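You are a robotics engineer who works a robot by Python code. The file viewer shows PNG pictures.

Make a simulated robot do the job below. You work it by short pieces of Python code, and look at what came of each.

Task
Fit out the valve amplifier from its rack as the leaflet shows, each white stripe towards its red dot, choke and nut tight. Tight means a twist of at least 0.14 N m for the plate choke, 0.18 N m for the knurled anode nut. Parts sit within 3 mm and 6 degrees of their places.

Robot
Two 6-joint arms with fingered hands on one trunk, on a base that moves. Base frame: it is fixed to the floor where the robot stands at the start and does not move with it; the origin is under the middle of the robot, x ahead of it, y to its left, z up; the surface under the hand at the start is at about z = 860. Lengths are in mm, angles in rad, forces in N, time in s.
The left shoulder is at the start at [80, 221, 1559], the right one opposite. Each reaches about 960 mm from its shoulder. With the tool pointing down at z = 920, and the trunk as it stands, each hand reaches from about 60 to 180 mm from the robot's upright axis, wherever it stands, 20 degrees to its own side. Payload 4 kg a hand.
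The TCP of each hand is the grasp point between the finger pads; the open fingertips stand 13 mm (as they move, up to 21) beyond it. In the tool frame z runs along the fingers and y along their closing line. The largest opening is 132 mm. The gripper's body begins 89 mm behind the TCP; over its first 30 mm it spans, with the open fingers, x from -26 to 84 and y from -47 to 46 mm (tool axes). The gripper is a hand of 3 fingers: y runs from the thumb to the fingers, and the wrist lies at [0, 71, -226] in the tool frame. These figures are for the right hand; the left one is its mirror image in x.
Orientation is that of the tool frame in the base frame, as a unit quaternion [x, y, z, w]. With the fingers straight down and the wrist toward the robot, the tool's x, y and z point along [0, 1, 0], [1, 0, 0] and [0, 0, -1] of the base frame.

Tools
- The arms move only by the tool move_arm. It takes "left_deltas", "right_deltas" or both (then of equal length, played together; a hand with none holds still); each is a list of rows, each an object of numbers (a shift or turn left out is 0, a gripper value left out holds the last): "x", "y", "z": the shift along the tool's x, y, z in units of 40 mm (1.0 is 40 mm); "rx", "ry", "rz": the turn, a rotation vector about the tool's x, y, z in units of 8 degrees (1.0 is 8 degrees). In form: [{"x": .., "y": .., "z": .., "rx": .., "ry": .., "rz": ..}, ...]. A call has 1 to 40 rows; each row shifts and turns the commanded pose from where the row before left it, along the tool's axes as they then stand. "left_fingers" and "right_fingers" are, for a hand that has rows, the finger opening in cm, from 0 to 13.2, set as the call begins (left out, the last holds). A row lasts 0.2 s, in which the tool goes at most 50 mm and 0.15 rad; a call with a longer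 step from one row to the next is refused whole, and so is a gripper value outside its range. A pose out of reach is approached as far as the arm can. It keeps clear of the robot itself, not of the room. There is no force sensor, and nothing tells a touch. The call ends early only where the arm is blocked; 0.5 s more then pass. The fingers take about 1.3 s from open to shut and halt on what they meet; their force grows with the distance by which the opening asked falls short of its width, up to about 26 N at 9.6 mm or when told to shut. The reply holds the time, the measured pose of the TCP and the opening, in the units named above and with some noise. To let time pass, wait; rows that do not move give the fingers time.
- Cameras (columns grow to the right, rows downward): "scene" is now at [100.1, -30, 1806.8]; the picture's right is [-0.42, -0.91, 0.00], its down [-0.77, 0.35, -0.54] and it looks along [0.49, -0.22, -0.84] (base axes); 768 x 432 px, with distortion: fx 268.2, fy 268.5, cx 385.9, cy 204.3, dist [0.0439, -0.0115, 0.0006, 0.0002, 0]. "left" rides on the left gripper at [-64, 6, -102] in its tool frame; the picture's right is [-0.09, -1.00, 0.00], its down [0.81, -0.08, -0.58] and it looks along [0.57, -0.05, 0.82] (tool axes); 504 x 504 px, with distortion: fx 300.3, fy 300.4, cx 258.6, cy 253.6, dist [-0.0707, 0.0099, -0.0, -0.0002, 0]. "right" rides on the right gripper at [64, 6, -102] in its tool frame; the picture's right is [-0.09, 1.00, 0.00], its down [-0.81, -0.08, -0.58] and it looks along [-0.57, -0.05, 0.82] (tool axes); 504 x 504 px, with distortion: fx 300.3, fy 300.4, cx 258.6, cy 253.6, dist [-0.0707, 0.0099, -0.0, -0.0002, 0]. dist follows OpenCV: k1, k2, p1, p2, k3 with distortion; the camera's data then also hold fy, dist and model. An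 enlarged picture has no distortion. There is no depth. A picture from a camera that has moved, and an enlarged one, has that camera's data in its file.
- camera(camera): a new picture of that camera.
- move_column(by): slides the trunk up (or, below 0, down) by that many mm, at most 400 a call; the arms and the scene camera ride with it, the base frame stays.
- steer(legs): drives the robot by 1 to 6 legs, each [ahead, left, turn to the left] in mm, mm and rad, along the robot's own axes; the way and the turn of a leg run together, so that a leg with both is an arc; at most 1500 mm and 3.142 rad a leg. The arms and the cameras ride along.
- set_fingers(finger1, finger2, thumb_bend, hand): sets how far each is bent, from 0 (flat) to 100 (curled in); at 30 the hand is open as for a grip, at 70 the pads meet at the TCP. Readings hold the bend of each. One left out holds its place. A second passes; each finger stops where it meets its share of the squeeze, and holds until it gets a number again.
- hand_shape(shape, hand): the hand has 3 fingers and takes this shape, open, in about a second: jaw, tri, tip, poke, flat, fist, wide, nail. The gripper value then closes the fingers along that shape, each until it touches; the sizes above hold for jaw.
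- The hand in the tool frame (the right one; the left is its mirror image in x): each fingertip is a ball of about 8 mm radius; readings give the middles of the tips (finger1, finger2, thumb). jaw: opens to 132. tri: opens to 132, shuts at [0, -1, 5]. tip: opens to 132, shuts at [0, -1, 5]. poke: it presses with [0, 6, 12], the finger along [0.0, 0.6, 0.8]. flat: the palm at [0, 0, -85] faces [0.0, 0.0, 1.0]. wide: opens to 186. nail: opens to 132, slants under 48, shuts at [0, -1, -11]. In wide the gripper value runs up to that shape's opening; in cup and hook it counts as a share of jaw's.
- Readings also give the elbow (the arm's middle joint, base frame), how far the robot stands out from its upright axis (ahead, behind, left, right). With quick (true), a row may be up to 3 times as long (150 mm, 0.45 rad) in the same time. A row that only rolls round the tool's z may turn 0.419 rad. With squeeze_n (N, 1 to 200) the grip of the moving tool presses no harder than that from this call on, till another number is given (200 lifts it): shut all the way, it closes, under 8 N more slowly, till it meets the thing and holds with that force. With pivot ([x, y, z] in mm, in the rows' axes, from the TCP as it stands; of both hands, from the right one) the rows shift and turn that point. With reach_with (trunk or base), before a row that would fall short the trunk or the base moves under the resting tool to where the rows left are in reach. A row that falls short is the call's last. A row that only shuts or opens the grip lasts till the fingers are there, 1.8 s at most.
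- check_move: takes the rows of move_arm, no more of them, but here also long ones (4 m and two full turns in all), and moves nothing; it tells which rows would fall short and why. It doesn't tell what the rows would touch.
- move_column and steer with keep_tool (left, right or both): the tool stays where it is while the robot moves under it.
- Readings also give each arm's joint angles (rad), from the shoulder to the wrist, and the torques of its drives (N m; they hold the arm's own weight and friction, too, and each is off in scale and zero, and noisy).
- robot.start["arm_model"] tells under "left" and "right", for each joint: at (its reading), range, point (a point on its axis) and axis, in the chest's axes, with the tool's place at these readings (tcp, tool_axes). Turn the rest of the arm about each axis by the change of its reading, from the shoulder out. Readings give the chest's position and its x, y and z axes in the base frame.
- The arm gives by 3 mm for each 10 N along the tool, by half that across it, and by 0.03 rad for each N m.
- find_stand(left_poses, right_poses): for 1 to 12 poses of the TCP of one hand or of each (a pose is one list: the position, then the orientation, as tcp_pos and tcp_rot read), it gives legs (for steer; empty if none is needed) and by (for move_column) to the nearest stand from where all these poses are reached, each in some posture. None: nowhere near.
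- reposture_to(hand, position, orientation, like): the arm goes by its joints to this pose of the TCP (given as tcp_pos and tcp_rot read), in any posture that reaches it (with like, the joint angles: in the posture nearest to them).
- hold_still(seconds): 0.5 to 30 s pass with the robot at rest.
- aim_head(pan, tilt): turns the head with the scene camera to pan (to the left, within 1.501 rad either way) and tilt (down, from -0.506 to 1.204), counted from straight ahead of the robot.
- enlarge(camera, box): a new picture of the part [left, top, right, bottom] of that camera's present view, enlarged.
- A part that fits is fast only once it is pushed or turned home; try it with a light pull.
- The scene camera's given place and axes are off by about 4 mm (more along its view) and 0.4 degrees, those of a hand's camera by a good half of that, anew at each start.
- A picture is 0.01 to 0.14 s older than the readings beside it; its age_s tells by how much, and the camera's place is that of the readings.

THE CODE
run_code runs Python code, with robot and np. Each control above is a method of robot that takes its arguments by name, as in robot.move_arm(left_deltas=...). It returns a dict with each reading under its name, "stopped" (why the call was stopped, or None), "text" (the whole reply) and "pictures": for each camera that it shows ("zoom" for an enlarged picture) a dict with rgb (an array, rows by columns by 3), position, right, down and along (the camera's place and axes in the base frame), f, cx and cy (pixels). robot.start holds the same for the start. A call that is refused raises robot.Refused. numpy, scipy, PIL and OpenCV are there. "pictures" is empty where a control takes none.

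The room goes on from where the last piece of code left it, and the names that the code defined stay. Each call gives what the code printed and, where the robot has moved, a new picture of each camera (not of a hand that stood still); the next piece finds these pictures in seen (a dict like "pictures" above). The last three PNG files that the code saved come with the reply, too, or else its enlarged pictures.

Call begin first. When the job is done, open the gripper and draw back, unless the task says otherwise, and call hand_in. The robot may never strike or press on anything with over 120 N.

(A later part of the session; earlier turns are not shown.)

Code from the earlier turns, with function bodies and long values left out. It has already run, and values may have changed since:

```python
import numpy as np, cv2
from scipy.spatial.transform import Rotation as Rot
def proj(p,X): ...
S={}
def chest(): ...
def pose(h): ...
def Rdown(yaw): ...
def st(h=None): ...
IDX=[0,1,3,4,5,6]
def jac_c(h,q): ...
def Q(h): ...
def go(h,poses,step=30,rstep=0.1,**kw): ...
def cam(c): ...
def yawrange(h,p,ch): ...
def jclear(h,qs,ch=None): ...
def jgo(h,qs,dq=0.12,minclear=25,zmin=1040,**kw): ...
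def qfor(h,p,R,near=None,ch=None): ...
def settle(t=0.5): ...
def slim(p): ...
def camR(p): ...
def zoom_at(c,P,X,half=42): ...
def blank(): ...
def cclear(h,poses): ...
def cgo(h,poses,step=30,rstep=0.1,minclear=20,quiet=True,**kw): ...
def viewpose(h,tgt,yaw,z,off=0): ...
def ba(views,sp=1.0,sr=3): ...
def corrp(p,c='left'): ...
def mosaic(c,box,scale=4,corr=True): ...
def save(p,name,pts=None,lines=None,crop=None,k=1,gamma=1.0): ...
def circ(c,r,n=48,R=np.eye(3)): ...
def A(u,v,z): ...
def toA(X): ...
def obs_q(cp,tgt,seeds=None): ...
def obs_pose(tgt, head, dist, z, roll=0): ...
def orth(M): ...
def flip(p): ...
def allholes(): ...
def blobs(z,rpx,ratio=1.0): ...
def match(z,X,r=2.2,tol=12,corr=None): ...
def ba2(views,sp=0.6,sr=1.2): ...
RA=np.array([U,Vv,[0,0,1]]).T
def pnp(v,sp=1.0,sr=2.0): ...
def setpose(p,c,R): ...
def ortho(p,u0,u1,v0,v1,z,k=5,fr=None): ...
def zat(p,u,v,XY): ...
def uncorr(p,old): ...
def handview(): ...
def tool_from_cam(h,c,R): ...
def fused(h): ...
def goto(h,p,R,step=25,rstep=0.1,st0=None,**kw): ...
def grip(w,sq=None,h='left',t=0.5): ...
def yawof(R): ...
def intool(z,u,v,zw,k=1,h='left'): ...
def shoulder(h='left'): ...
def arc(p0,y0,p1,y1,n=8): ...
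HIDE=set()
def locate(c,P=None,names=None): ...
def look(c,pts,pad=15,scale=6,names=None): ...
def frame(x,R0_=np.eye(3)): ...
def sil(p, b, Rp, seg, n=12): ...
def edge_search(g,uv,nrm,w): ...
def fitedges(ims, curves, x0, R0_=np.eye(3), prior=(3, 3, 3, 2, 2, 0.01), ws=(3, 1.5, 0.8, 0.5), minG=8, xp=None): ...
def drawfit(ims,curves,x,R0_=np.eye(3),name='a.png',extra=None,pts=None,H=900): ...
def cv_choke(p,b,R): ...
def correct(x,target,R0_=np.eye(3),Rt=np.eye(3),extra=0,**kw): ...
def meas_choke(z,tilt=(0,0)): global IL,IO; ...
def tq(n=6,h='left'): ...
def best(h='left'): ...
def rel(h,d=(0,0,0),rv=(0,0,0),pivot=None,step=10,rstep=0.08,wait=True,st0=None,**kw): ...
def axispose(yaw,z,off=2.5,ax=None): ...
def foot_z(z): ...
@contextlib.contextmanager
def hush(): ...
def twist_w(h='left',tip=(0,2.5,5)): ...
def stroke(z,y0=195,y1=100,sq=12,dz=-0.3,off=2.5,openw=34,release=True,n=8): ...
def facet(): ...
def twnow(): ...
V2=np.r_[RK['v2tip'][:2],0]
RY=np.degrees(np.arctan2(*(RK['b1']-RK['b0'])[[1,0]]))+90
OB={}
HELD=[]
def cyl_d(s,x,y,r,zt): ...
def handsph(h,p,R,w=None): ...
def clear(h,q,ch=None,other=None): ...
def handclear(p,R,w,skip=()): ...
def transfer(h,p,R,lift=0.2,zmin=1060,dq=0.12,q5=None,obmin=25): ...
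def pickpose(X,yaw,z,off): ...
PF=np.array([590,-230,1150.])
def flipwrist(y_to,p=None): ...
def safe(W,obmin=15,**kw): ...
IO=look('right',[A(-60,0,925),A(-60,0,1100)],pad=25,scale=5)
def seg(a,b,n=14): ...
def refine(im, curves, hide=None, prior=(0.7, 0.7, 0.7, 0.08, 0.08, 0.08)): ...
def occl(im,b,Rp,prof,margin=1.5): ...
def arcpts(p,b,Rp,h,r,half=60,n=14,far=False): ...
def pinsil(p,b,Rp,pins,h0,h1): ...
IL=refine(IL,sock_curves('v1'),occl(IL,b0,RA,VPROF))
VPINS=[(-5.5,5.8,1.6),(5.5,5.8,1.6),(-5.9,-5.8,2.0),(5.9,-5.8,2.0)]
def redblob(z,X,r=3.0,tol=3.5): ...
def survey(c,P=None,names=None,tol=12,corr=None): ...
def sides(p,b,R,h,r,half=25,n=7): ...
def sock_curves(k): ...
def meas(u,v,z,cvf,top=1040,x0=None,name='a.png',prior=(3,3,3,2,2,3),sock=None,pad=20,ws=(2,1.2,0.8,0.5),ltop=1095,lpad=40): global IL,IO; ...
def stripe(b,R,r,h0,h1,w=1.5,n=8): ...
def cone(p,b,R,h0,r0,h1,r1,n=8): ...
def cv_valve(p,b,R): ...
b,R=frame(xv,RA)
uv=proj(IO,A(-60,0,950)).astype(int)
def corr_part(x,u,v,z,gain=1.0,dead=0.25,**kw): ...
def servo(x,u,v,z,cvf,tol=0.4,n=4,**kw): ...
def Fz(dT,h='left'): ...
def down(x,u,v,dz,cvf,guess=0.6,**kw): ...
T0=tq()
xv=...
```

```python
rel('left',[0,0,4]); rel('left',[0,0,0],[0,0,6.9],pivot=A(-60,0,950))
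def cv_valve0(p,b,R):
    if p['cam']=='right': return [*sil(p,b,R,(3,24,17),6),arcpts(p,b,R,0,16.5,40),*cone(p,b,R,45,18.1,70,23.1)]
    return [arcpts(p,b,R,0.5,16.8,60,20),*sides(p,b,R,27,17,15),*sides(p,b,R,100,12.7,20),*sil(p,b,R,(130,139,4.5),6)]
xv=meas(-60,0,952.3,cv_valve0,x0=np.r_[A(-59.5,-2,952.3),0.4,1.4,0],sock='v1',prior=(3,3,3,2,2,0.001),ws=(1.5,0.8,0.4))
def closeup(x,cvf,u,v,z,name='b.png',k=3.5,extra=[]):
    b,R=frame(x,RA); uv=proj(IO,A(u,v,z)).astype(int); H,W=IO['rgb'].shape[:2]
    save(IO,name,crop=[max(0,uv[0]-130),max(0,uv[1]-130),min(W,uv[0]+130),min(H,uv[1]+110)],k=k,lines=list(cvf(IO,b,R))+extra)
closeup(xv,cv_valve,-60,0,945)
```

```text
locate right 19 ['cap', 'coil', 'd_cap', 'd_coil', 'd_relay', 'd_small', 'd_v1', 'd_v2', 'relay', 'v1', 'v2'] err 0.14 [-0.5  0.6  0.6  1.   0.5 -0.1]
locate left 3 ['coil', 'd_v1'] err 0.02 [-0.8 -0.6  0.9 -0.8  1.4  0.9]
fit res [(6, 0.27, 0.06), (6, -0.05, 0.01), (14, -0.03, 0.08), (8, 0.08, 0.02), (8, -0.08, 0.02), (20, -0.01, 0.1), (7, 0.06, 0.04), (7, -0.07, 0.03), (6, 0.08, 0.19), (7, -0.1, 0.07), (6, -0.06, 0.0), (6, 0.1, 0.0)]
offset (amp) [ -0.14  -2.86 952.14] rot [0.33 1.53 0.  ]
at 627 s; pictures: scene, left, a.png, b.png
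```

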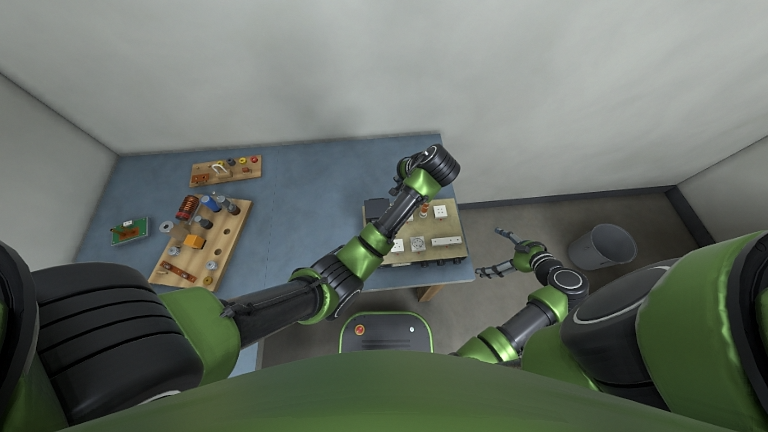

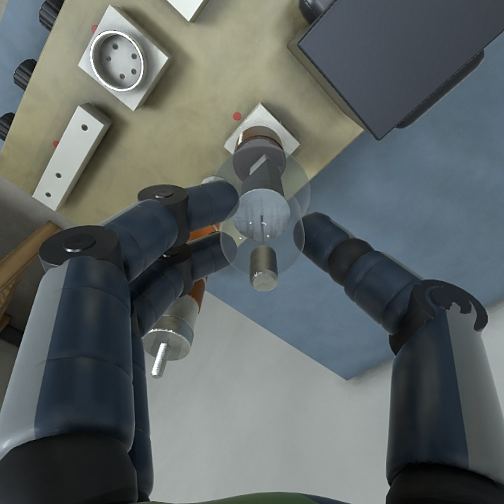

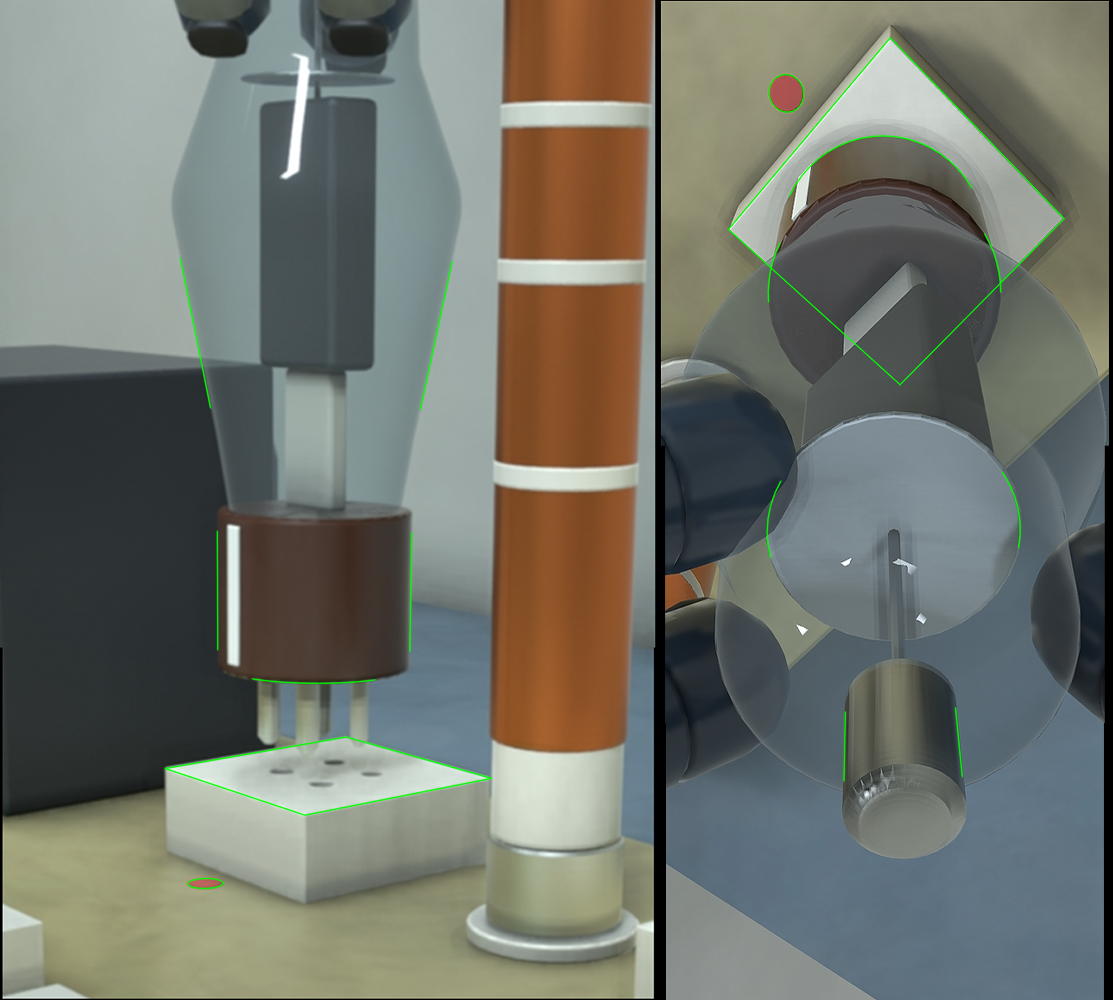

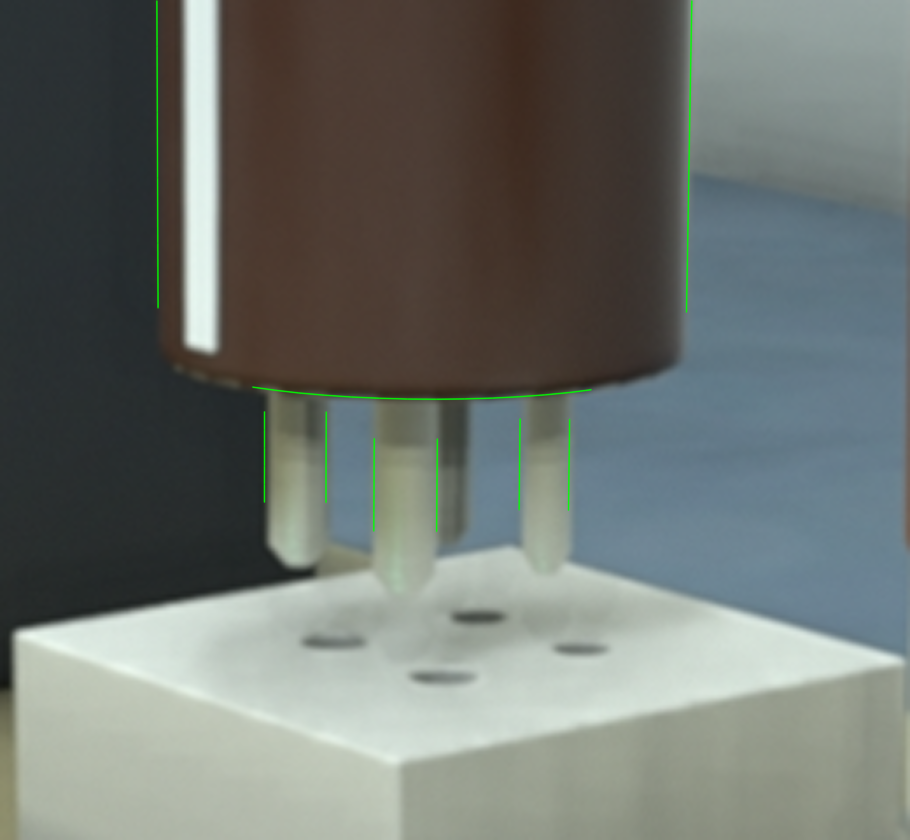

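```python
lib24=r'''
INH=None
def setinh(x):
    global INH
    b,Rp=frame(x,RA); INH=(IL['R'].T@(b-IL['c']),IL['R'].T@Rp)
def track(u,v,cvf,top=1040,name='a.png',sock=None,pad=20,ws=(1.0,0.6,0.4),ltop=1095,lpad=40,lbot=905,bot=920,prior=(1,1,1.5,1,1,0.001),dz=0):
    global IO,IL
    with hush():
        IO=look('right',[A(u,v,bot),A(u,v,top)],pad=pad,scale=6); IL=look('left',[A(u,v,lbot),A(u,v,ltop)],pad=lpad,scale=5)
    b=IL['c']+IL['R']@INH[0]+[0,0,dz]; Rp=IL['R']@INH[1]; x0=np.r_[b,np.degrees(Rot.from_matrix(Rp@RA.T).as_rotvec())]
    with hush(): x=fitedges([IO,IL],cvf,x0,RA,prior=prior,ws=ws)
    print('part',(toA(x[:3])-[u,v,0]).round(2),'rot',x[3:].round(2),'| vs predicted',(x-x0)[:5].round(2))
    if name: drawfit([IO,IL],cvf,x,RA,extra=sock_curves(sock) if sock else None,name=name,H=900)
    setinh(x); return x
def corr_part(x,u,v,z,gain=1.0,dead=0.25,rdead=0.35,**kw):
    b,Rp=frame(x,RA); rv=np.clip(-x[3:6]*(np.abs(x[3:6])>rdead),-4,4); d=A(u,v,z)-b; d[:2]*=gain*(np.linalg.norm(d[:2])>dead)
    return rel('left',d,rv,pivot=b,st0=tool_from_cam('left',IL['c'],IL['R']),step=5,**kw)
def servo(x,u,v,z,cvf,tol=0.45,n=5,**kw):
    for i in range(n):
        e=(toA(x[:3])-[u,v,0])[:2]
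        if np.linalg.norm(e)<tol and np.abs(x[3:5]).max()<0.7 and abs(x[5])<1.0 and abs(x[2]-z)<1.3: break
        corr_part(x,u,v,z,gain=1.0 if np.linalg.norm(e)>2 else 0.7); x=track(u,v,cvf,**kw)
    return x
def down(u,v,dz,cvf,**kw):
    s_=rel('left',[0,0,-dz],step=2); x=track(u,v,cvf,**kw)
    print('   down',dz,'tcp z',pose('left')[0][2],'F',Fz(tq(4)-T0).round(1),s_,S['left_fingertips']); return x
'''
open('lib24.py','w').write(lib24); exec(lib24)
setinh(xv)
xv=servo(xv,-60,0,949.5,cv_valve0,sock='v1'); closeup(xv,cv_valve,-60,0,945)
```

```text
part [  0.91   0.95 949.91] rot [ 0.15 -0.24  0.01] | vs predicted [ 0.43 -0.21 -0.09 -0.09 -0.3 ]
part [  0.51   0.35 948.93] rot [ 0.1  -0.57 -0.  ] | vs predicted [ 0.46 -0.06  0.1   0.04 -0.33]
part [ -0.62   0.45 948.89] rot [-0.13 -0.14 -0.02] | vs predicted [ 0.    0.06  0.12 -0.12 -0.01]
part [  0.34   0.52 949.97] rot [-0.16 -0.16 -0.02] | vs predicted [-0.02  0.01 -0.03  0.02 -0.  ]
part [  0.32   0.52 949.93] rot [-0.14 -0.16 -0.02] | vs predicted [-0.01 -0.   -0.04  0.02 -0.  ]
at 632 s; pictures: scene, a.png, b.png
```

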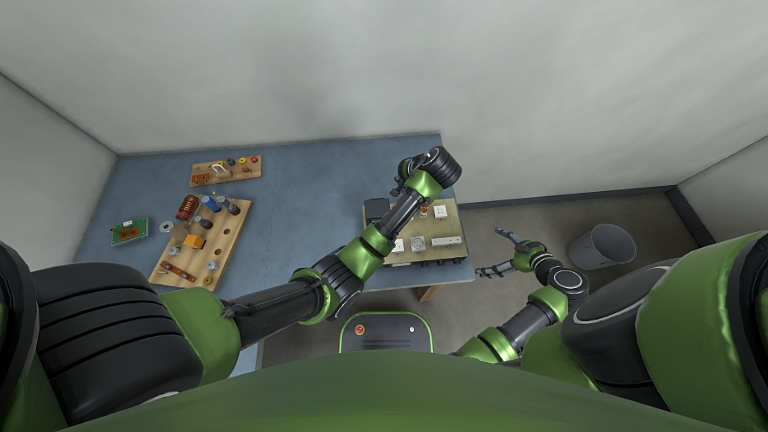

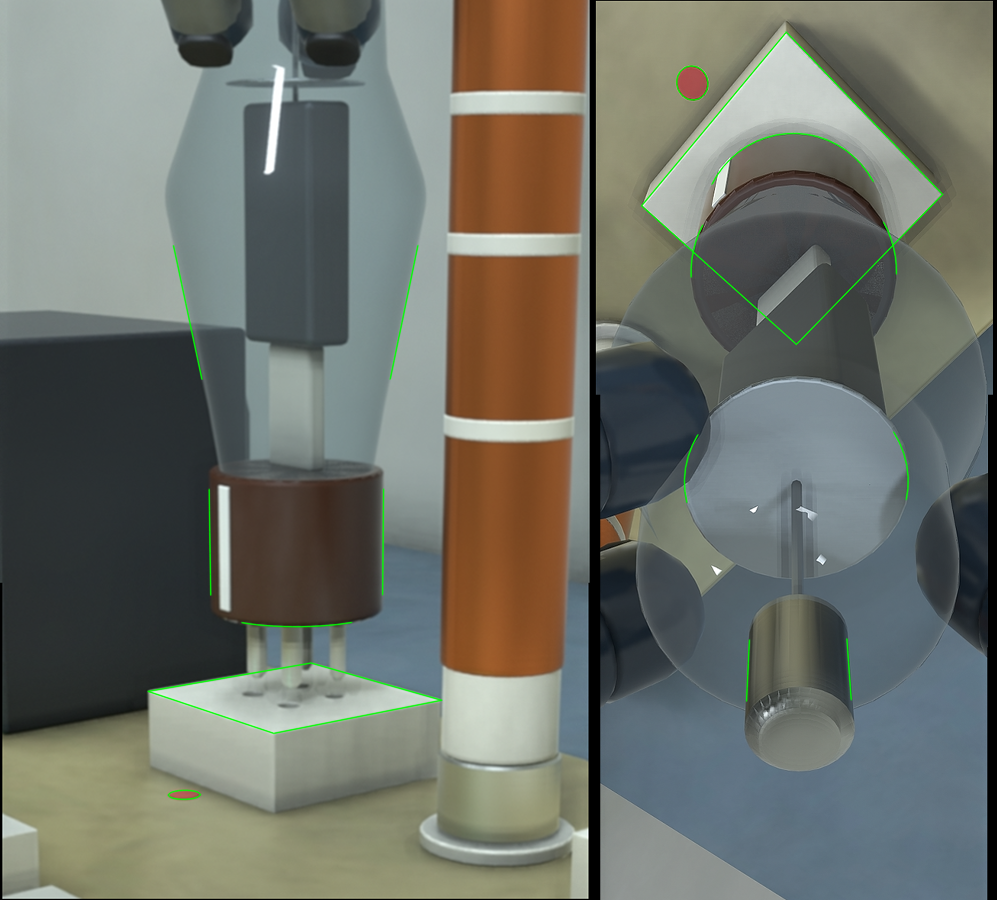

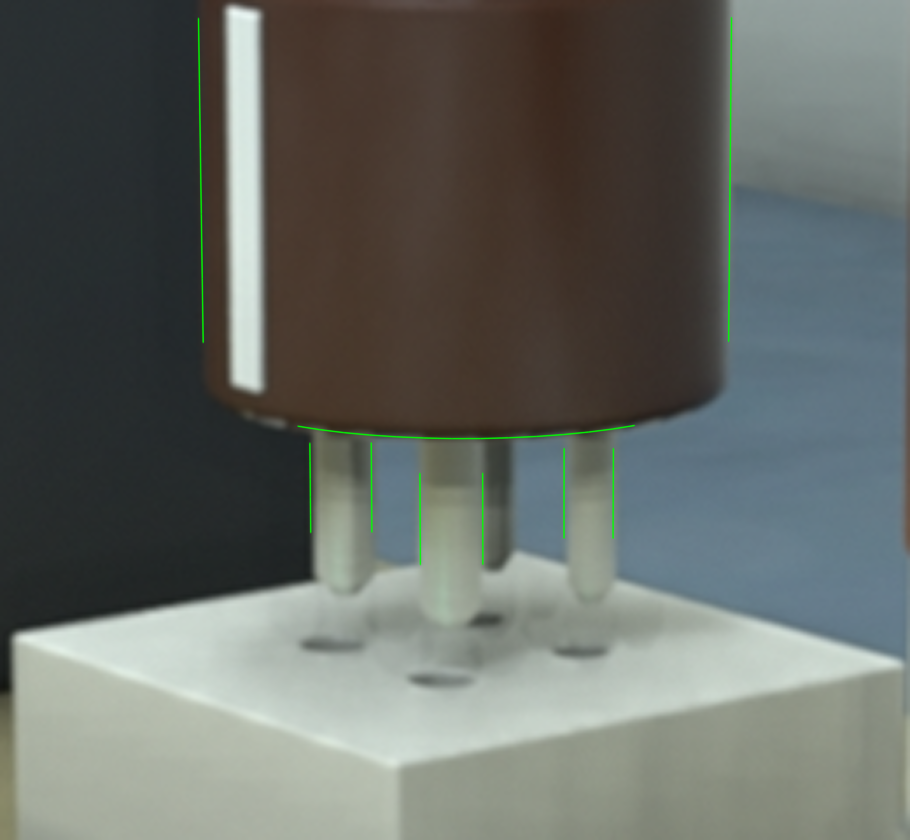

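```python
T0=tq()
xv=down(-60,0,6,cv_valve0,sock='v1'); closeup(xv,cv_valve,-60,0,942)
```

```text
part [  0.08  -0.11 944.57] rot [-0.34  0.06  0.02] | vs predicted [-0.38 -0.18  0.11 -0.23  0.18]
   down 6 tcp z 1060.0 F [ 0.2 -0.2 -1.8] None [[-12.2, 20.0, 3.8], [12.2, 18.5, 4.1], [0.2, -20.0, 3.5]]
at 639 s; pictures: scene, left, a.png, b.png
```

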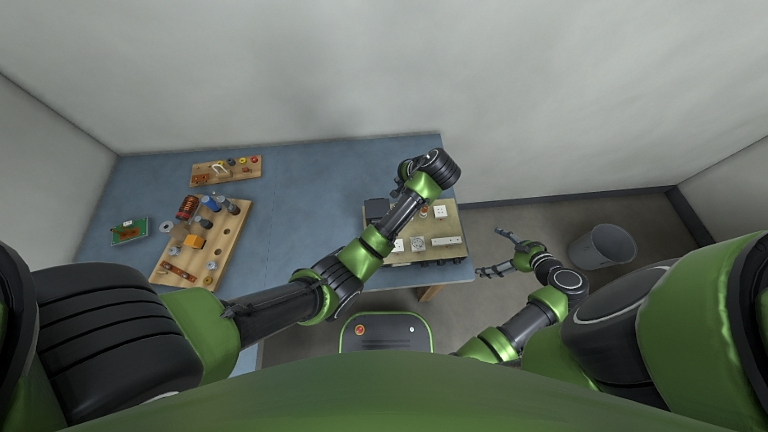

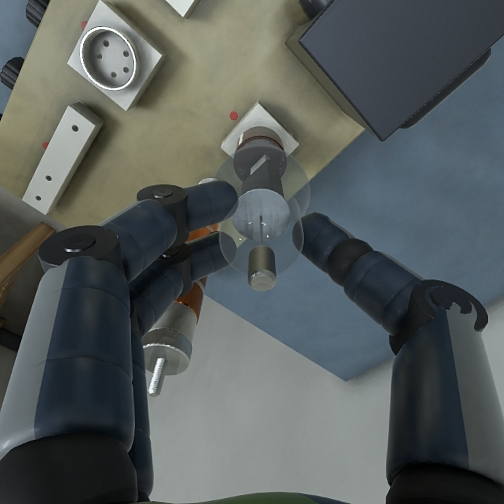

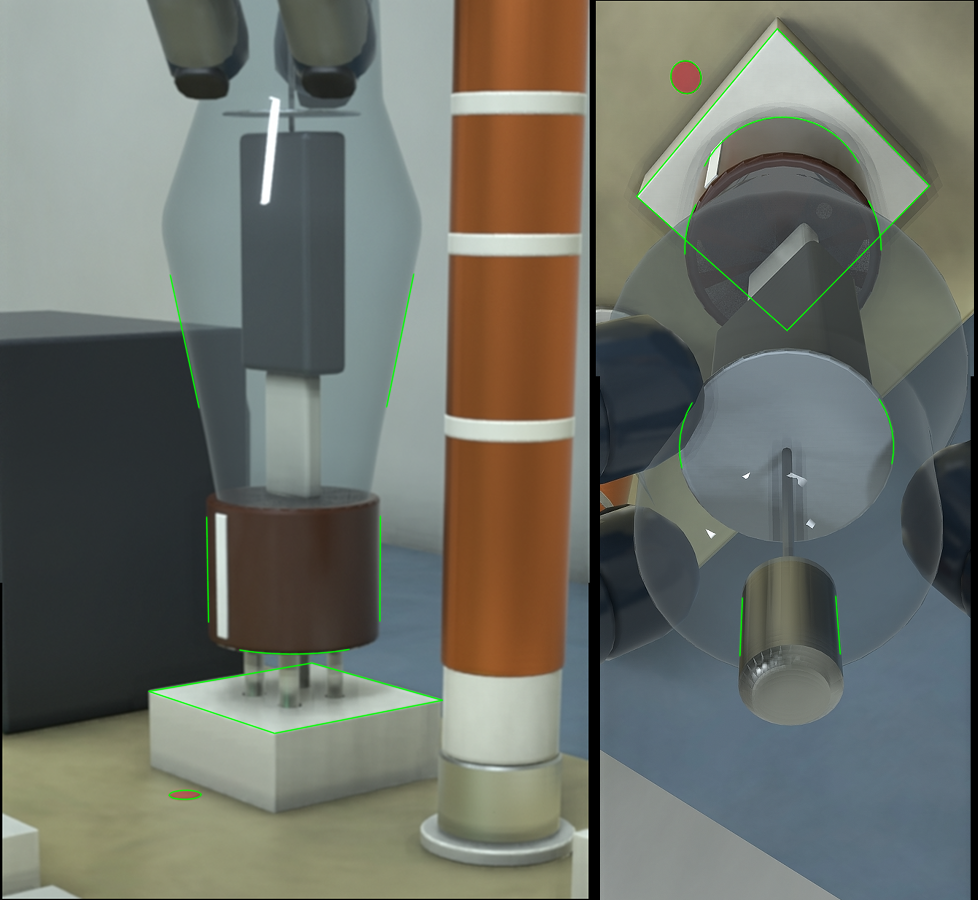

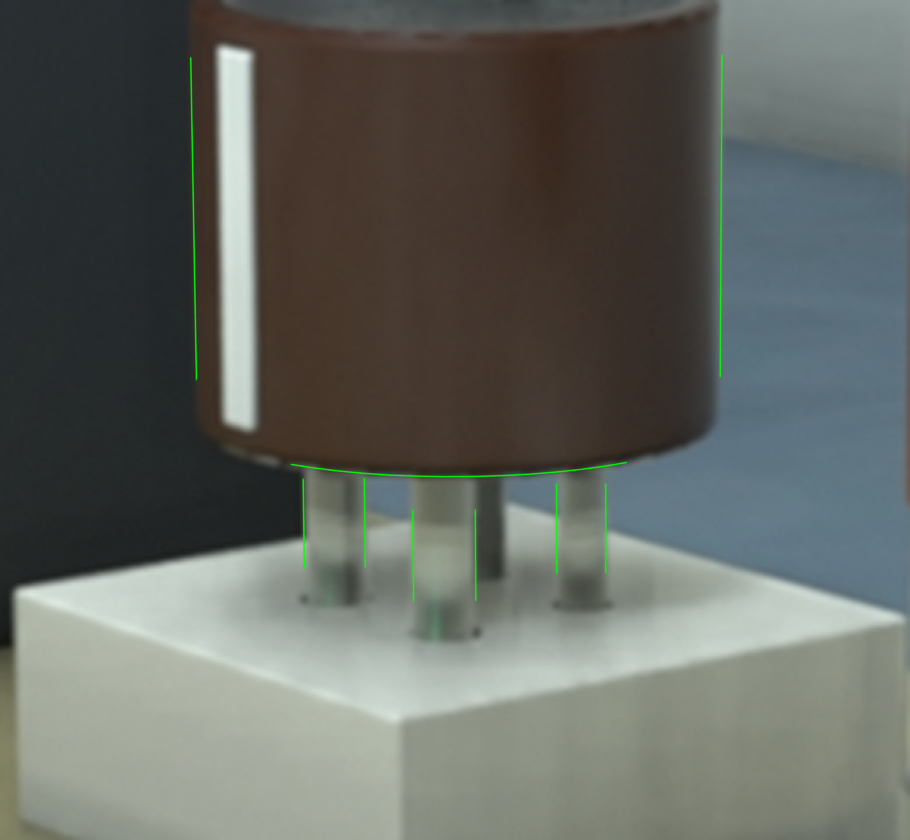

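```python
for i in range(5):
    z0=xv[2]; xv=down(-60,0,3,cv_valve0,sock='v1',ws=(1.5,0.8,0.4))
    if xv[2]<932.9 or z0-xv[2]<0.5: break
closeup(xv,cv_valve0,-60,0,942,k=2.5)
```

```text
part [ -0.02  -0.02 944.17] rot [ 0.03 -0.13  0.13] | vs predicted [ 0.25  0.93  0.42  0.43 -0.28]
   down 3 tcp z 1058.9 F [ 0.5 -0.3 -6.3] None [[-12.2, 20.0, 3.8], [11.6, 18.5, 4.6], [0.3, -18.8, 4.3]]
at 642 s; pictures: scene, a.png, b.png
```

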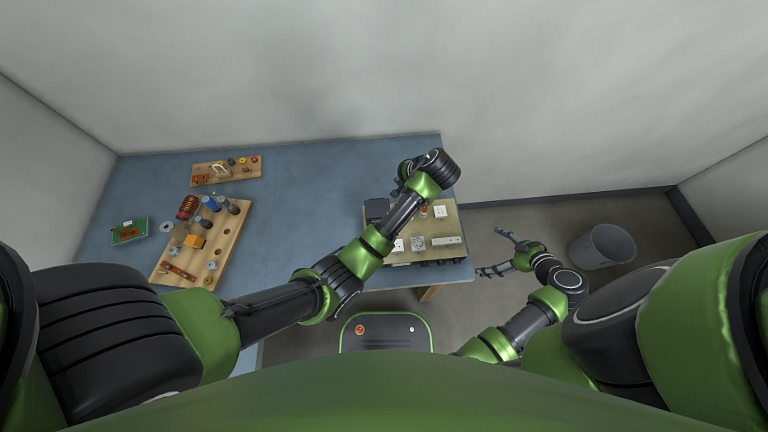

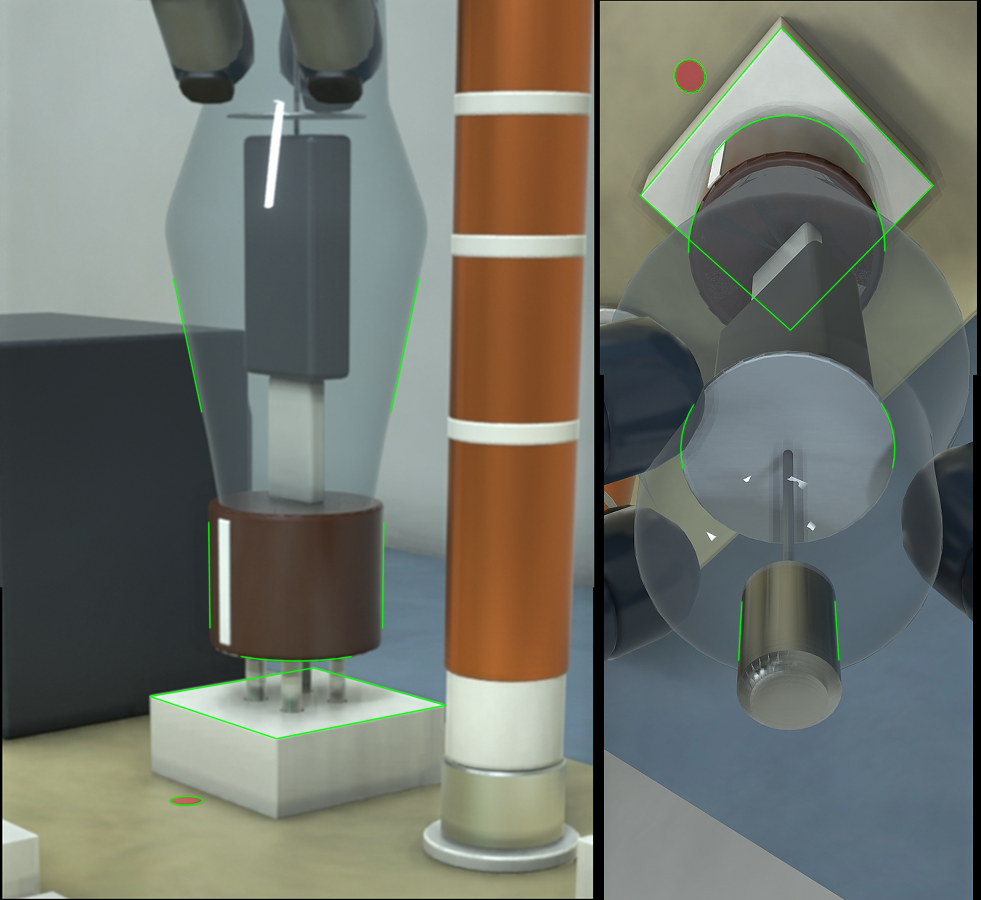

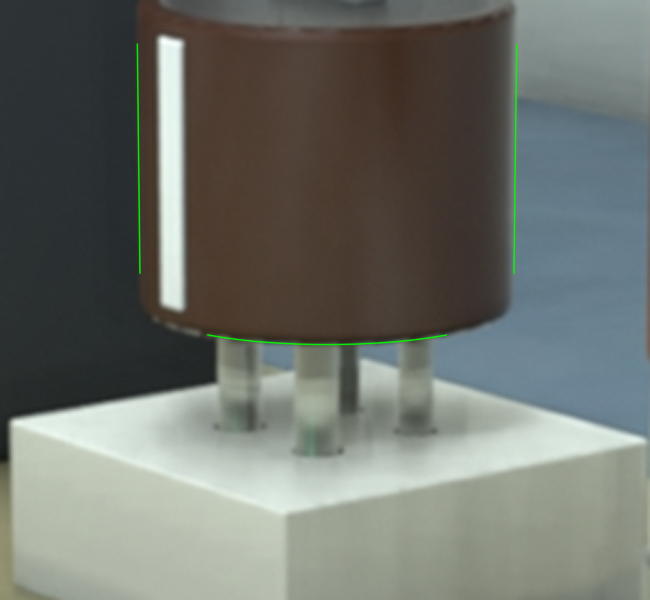

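```python
def push(x,u,v,cvf,zgoal,n=10,dz=2,Fmax=22,**kw):
    for i in range(n):
        s_=rel('left',[0,0,-dz],step=2); x=track(u,v,cvf,**kw); F=Fz(tq(4)-T0)
        print('   tcp z',pose('left')[0][2],'F',F.round(1),s_,S['left_fingertips'])
        if x[2]<zgoal or -F[2]>Fmax or s_ or np.abs(x[3:5]).max()>2.5: break
    return x
xv=push(xv,-60,0,cv_valve0,932.9,sock='v1',ws=(1.5,0.8,0.4)); closeup(xv,cv_valve0,-60,0,942,k=2.5)
```

```text
part [  0.02  -0.1  942.36] rot [-0.03 -0.34  0.16] | vs predicted [ 0.43 -0.03  0.25 -0.03 -0.26]
   tcp z 1058.7 F [ 0.4 -0.2 -7.7] None [[-12.2, 20.0, 3.8], [11.6, 18.5, 4.6], [0.3, -18.8, 4.3]]
part [  0.03  -0.09 939.39] rot [-0.05 -0.48  0.17] | vs predicted [ 0.16 -0.2  -0.34 -0.15 -0.12]
   tcp z 1054.3 F [ 0.5 -0.5 -5.5] None [[-12.5, 20.4, 5.1], [12.0, 20.8, 5.6], [0.3, -18.8, 4.3]]
part [  0.02  -0.07 939.16] rot [-0.   -0.38  0.18] | vs predicted [-0.19  0.29  0.18  0.18  0.08]
   tcp z 1053.3 F [ 0.5 -0.5 -8.7] None [[-12.5, 20.4, 5.1], [12.0, 20.8, 5.6], [0.3, -18.8, 4.3]]
part [  0.    -0.08 937.98] rot [ 0.22 -0.19  0.24] | vs predicted [-0.06  0.33  0.27  0.34  0.27]
   tcp z 1052.4 F [ 0.5 -0.1 -9.2] None [[-11.8, 19.7, 4.3], [12.6, 18.2, 4.1], [-0.4, -20.3, 3.2]]
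part [  0.03  -0.15 937.59] rot [ 0.1  -0.49  0.26] | vs predicted [ 0.41 -0.05  0.17 -0.06 -0.21]
   tcp z 1050.1 F [  0.4  -0.3 -12.6] None [[-11.8, 19.7, 4.3], [12.6, 18.2, 4.1], [-0.4, -20.3, 3.2]]
part [ -0.02  -0.11 936.87] rot [ 0.07 -0.24  0.26] | vs predicted [-0.33  0.04  0.2   0.05  0.23]
   tcp z 1051.1 F [  0.4  -0.2 -14.7] None [[-11.8, 19.7, 4.3], [12.6, 18.2, 4.1], [-0.4, -20.3, 3.2]]
part [ -0.03  -0.04 936.44] rot [ 0.23 -0.08  0.25] | vs predicted [-0.25  0.35  0.09  0.18  0.11]
   tcp z 1050.2 F [  0.8  -0.6 -16.6] None [[-11.8, 19.7, 4.3], [12.6, 18.2, 4.1], [-0.4, -20.3, 3.2]]
part [ -0.17  -0.1  932.52] rot [ 0.07 -0.05  0.26] | vs predicted [ 0.02 -0.41 -0.11 -0.2  -0.01]
   tcp z 1046.1 F [  0.3  -0.3 -14.4] None [[-11.8, 19.7, 4.3], [12.6, 18.2, 4.1], [-0.4, -20.3, 3.2]]
at 667 s; pictures: scene, left, a.png, b.png
```

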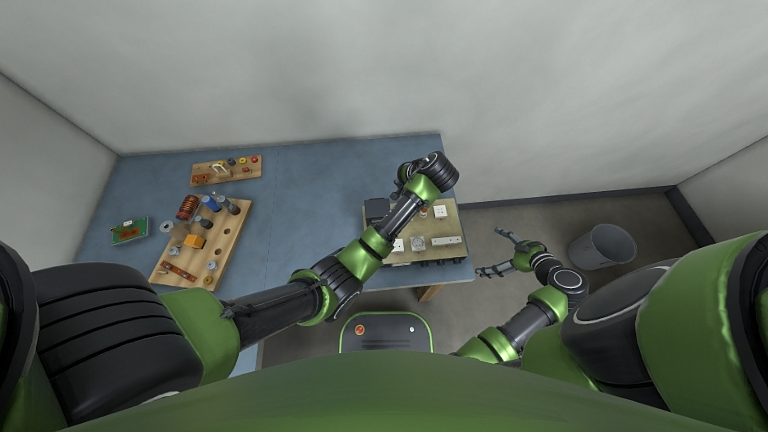

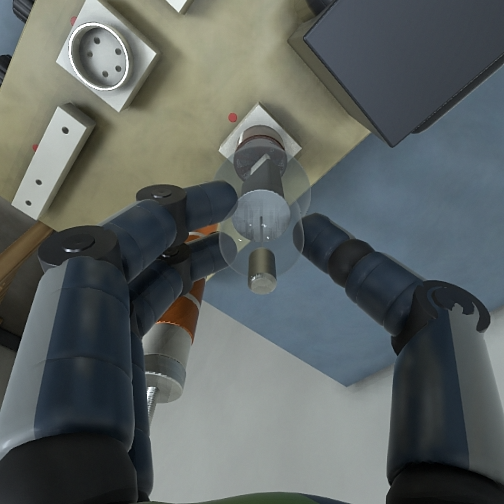

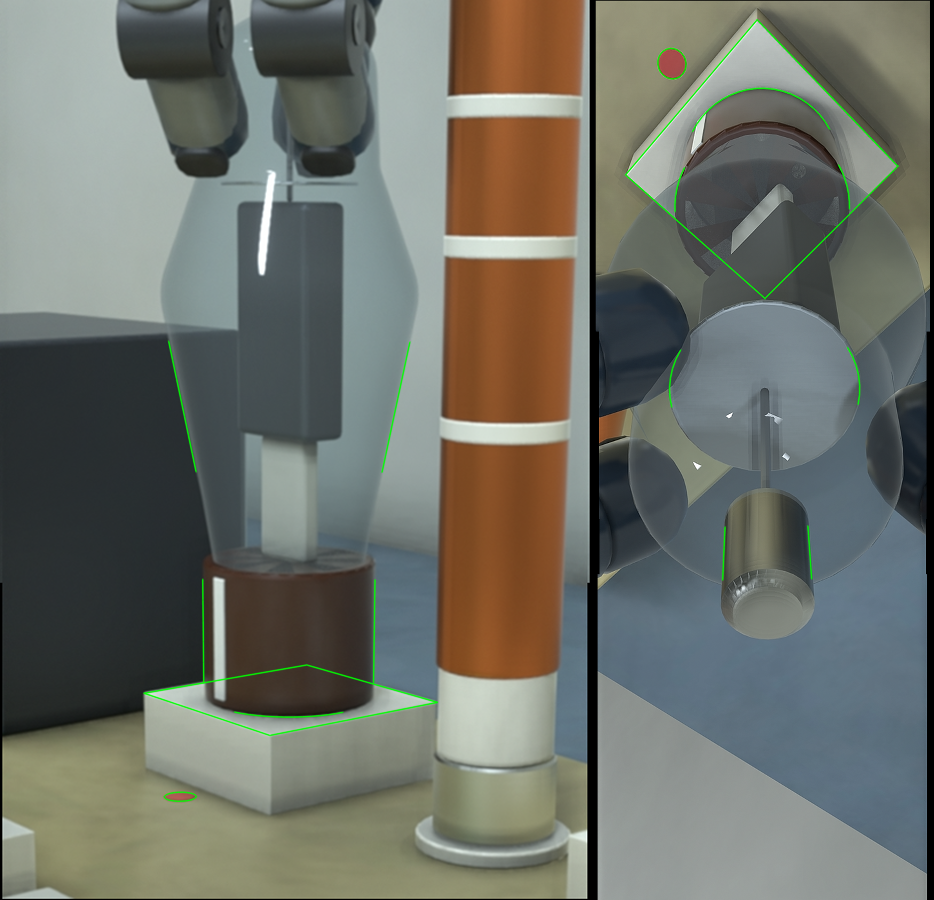

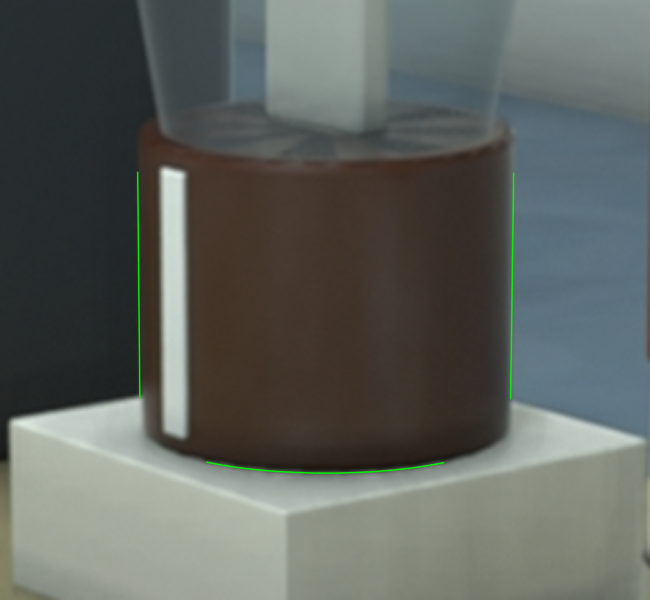

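```python
def seat_check(u,v,cvf,extra=1.5,**kw):
    x=push(None,u,v,cvf,0,n=1,dz=extra,**kw)
    for i in range(8):
        rel('left',[0,0,2],step=2); F=Fz(tq(3)-T0)
        if F[2]>3.5: break
    x=track(u,v,cvf,**kw); print('pull',F.round(1),'after',2*(i+1),'mm')
    rel('left',[0,0,-1.5]); return x
xv=seat_check(-60,0,cv_valve0,sock='v1')
grip(52); HELD[:]=[]
OB['v1']=(*A(-60,0,0)[:2],25,1076); HIDE|={'v1'}
print(handclear(*pose('left'),52,skip=['v1']))
```

```text
part [ -0.13  -0.11 932.5 ] rot [ 0.14 -0.05  0.28] | vs predicted [-0.07  0.22  0.12  0.08  0.04]
   tcp z 1045.8 F [ -0.   -1.9 -17.2] None [[-11.8, 19.7, 4.3], [12.6, 18.2, 4.1], [-0.4, -20.3, 3.2]]
part [ -0.16  -0.09 932.58] rot [-0.09 -0.05  0.19] | vs predicted [ 0.01 -1.18 -1.22 -0.64 -0.04]
pull [ 0.7 -0.4  4.6] after 10 mm
grip 52.2 [[-12.0, 35.1, 4.8], [11.0, 34.8, 4.8], [-0.7, -35.1, 4.3]] [55.0, 55.0, 54.0]
[('choke', 16.1), ('trafo', 30.4), ('rv2', 550.6)]
at 685 s; pictures: scene, left, a.png
```

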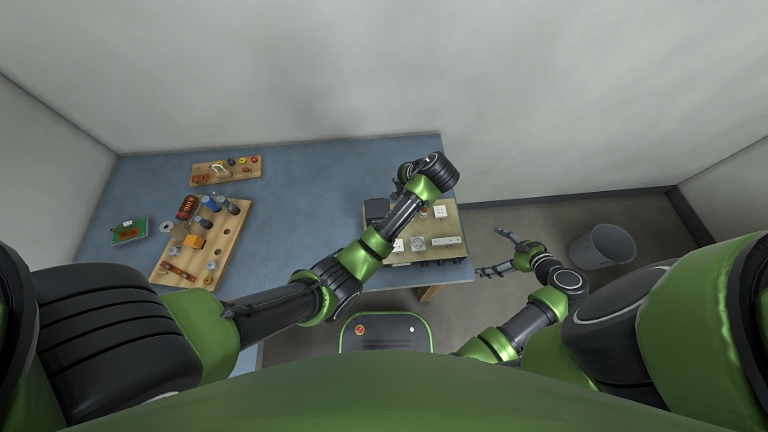

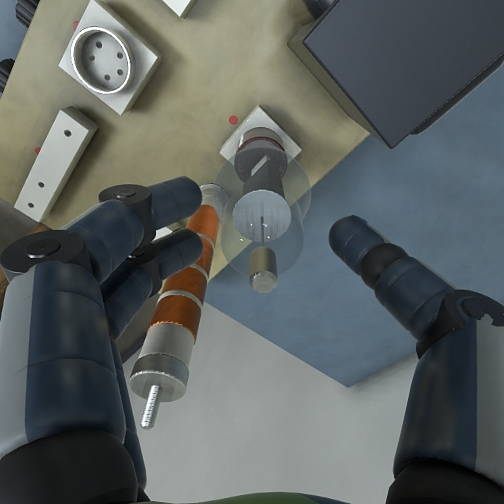

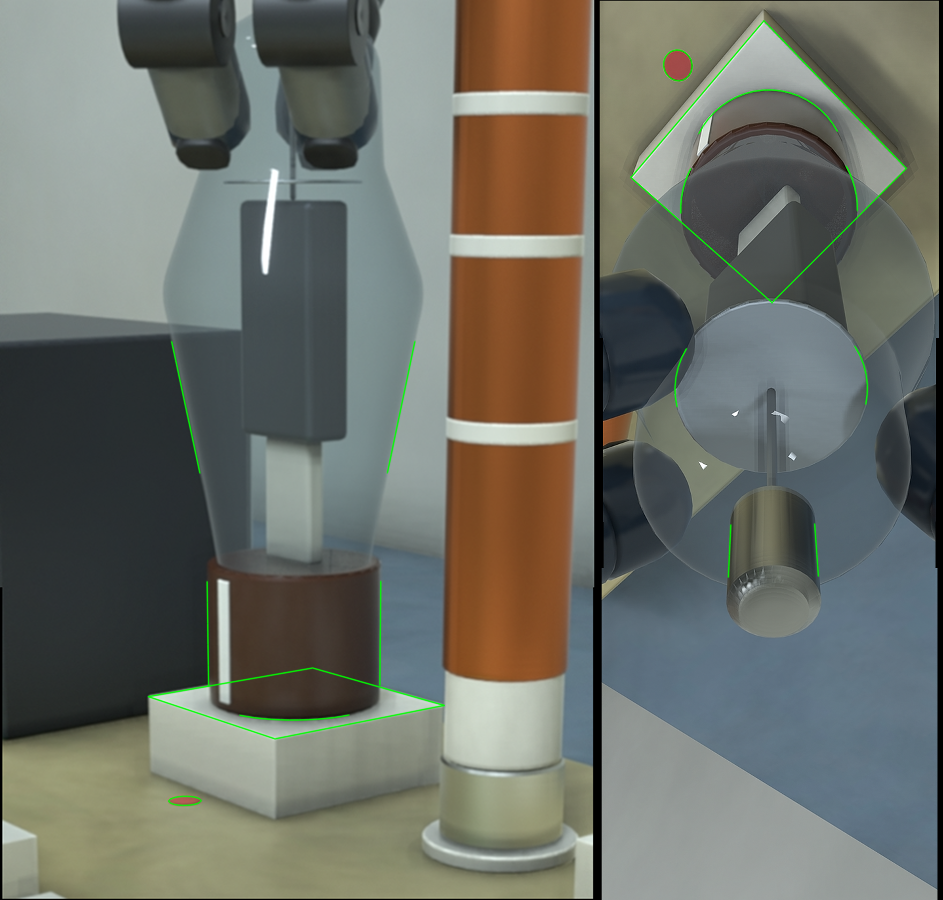

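```python
p,R=pose('left')
def leave(W):
    c=cclear('left',W); assert c['err']<1,c; go('left',W,step=20); settle()
leave([(p+[0,0,50],R),(p+[0,0,85],Rdown(160))])
safe([(A(-70,-30,1160),Rdown(145)),(np.array([400,-340,1150.]),Rdown(172)),(PF,Rdown(212))])
flipwrist(85)
safe([(V2+[0,0,1085],Rdown(80))],left_fingers=5.6)
print(handclear(*pickpose(V2,68,997,1.5),56,skip=['rv2']))
goto('left',*pickpose(V2,70,1045,1.5)); goto('left',*pickpose(V2,68,997,1.5),step=15)
P=cam('left'); z=corrp(zoom_at('left',P,V2+[0,0,1000],110))
save(z,'a.png',k=2,lines=[circ(V2+[0,0,982],12.5),circ(V2+[0,0,1026.4],3.2)])
```

```text
{'leaf': 182, 'wall': 345, 'z': 1118, 'arm': 158, 'ob': 54, 'err': np.float64(0.0), 'margin': 0.08}
clear {'leaf': 155, 'wall': 239, 'z': 1123, 'arm': 242, 'ob': 166}
{'leaf': 138, 'wall': 238, 'z': 1063, 'arm': 271, 'ob': 44, 'err': np.float64(0.0), 'margin': 0.1}
[('recap', 31.0), ('rsmall', 44.2), ('rcoil2', 89.0)]
at 708 s; pictures: scene, left, a.png
```

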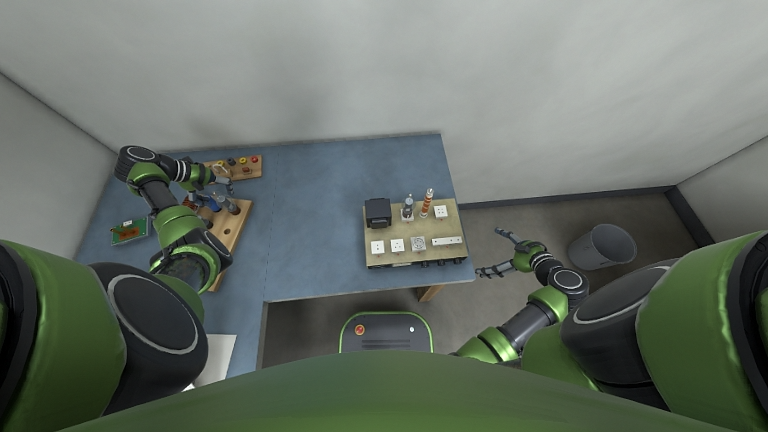

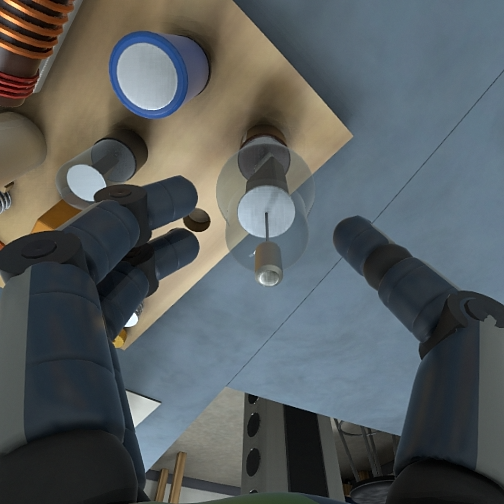

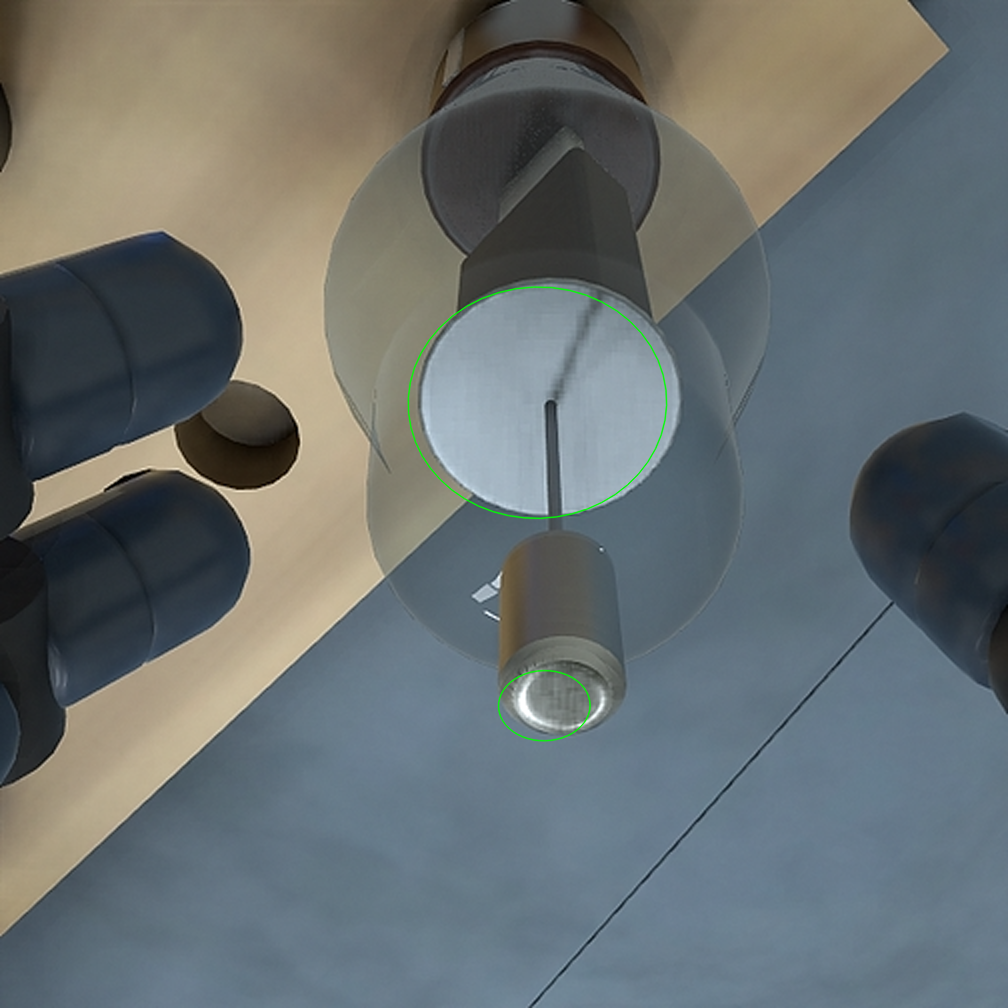

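```python
o=intool(z,550,400,982,2); print(o,intool(z,561,697,1026.4,2))
d=pose('left')[1]@np.array([o[0],o[1]-1.8,0])
if np.linalg.norm(d)>0.8: rel('left',d)
grip(40); grip(0,sq=5,t=1.0); grip(0,sq=18,t=0.5)
YG=yawof(fused('left')[1]); print('yaw at grip',YG)
rel('left',[0,0,22],step=4); print(S['left_fingertips'],pose('left')[0])
assert 20<S['left_grip_width']<30
del OB['rv2']; HELD[:]=[(0,1,35,26),(0,1,70,22),(0,1,106,20)]
safe([(V2+[-15,-5,1060],Rdown(75)),(V2+[-70,-20,1130],Rdown(88)),(PF,Rdown(85))])
flipwrist(212)
YA=YG+(133.59-RY); print(YA)
safe([(np.array([400,-320,1150.]),Rdown(176)),(A(-40,-110,1130),Rdown(148)),(A(65,-80,1100),Rdown(150)),(A(62,-40,1080),Rdown(165))],obmin=12)
safe([(A(60,0,1070)-1.5*Rdown(YA)[:,1],Rdown(YA))],obmin=12,step=15); st('left')
xv=meas(60,0,955,cv_valve0,sock='v2',prior=(3,3,3,2,2,0.001),ws=(3,2,1.2,0.8,0.4)); closeup(xv,cv_valve,60,0,947)
```

```text
[-1.648  0.069 15.966] [ -1.424   0.072 -28.434]
grip 41.6 [[-12.0, 27.7, 4.8], [12.1, 28.4, 5.6], [0.3, -28.5, 3.8]] [58.0, 58.0, 57.0]
grip 27.0 [[-12.0, 19.7, 4.9], [12.3, 20.3, 4.5], [-0.2, -22.7, 2.8]] [63.0, 63.0, 61.0]
grip 26.0 [[-12.9, 19.1, 4.4], [11.9, 18.9, 5.4], [-0.1, -19.8, 3.6]] [63.0, 63.0, 62.0]
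yaw at grip 67.92311421268454
[[-12.9, 19.1, 4.4], [11.9, 18.9, 5.4], [-0.1, -19.8, 3.6]] [ 807.5 -175.5 1019.2]
{'leaf': 138, 'wall': 242, 'z': 1038, 'arm': 255, 'heldz': 934, 'ob': 49, 'err': np.float64(0.0), 'margin': 0.09}
clear {'leaf': 155, 'wall': 239, 'z': 1123, 'arm': 243, 'heldz': 1024, 'ob': 175}
171.40007387240962
{'leaf': 184, 'wall': 378, 'z': 1058, 'arm': 83, 'heldz': 954, 'ob': 17, 'err': np.float64(0.0), 'margin': 0.06}
{'leaf': 387, 'wall': 344, 'z': 1048, 'arm': 110, 'heldz': 944, 'ob': 23, 'err': np.float64(0.0), 'margin': 0.27}
left p [ 205.5 -615.7 1069.9] y [-0.988  0.152  0.002] z [-0.001  0.004 -1.   ] w 26.1 q [-0.895, 0.625, 0.0, 1.112, -0.707, -1.745, -1.628]
base [46.4, -99.1, -0.897] chest [43.7, -102.3, 1558.7] t 737.2 stopped None
locate right 16 ['coil', 'd_cap', 'd_coil', 'd_relay', 'd_small', 'd_v1', 'd_v2', 'relay', 'v2'] err 0.12 [ 0.1 -0.1 -0.7  0.4  1.2  0.5]
locate left no features
fit res [(6, 0.23, 0.05), (6, -0.2, 0.02), (14, -0.02, 0.04), (8, 0.04, 0.01), (8, -0.03, 0.03), (20, -0.02, 0.08), (7, 0.06, 0.05), (7, -0.11, 0.05), (4, 0.07, 0.12), (7, -0.11, 0.09), (6, -0.05, 0.01), (6, 0.09, 0.0)]
offset (amp) [ -1.68  -0.19 952.94] rot [ 0.55 -0.36 -0.  ]
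at 737 s; pictures: scene, left, a.png, b.png
```

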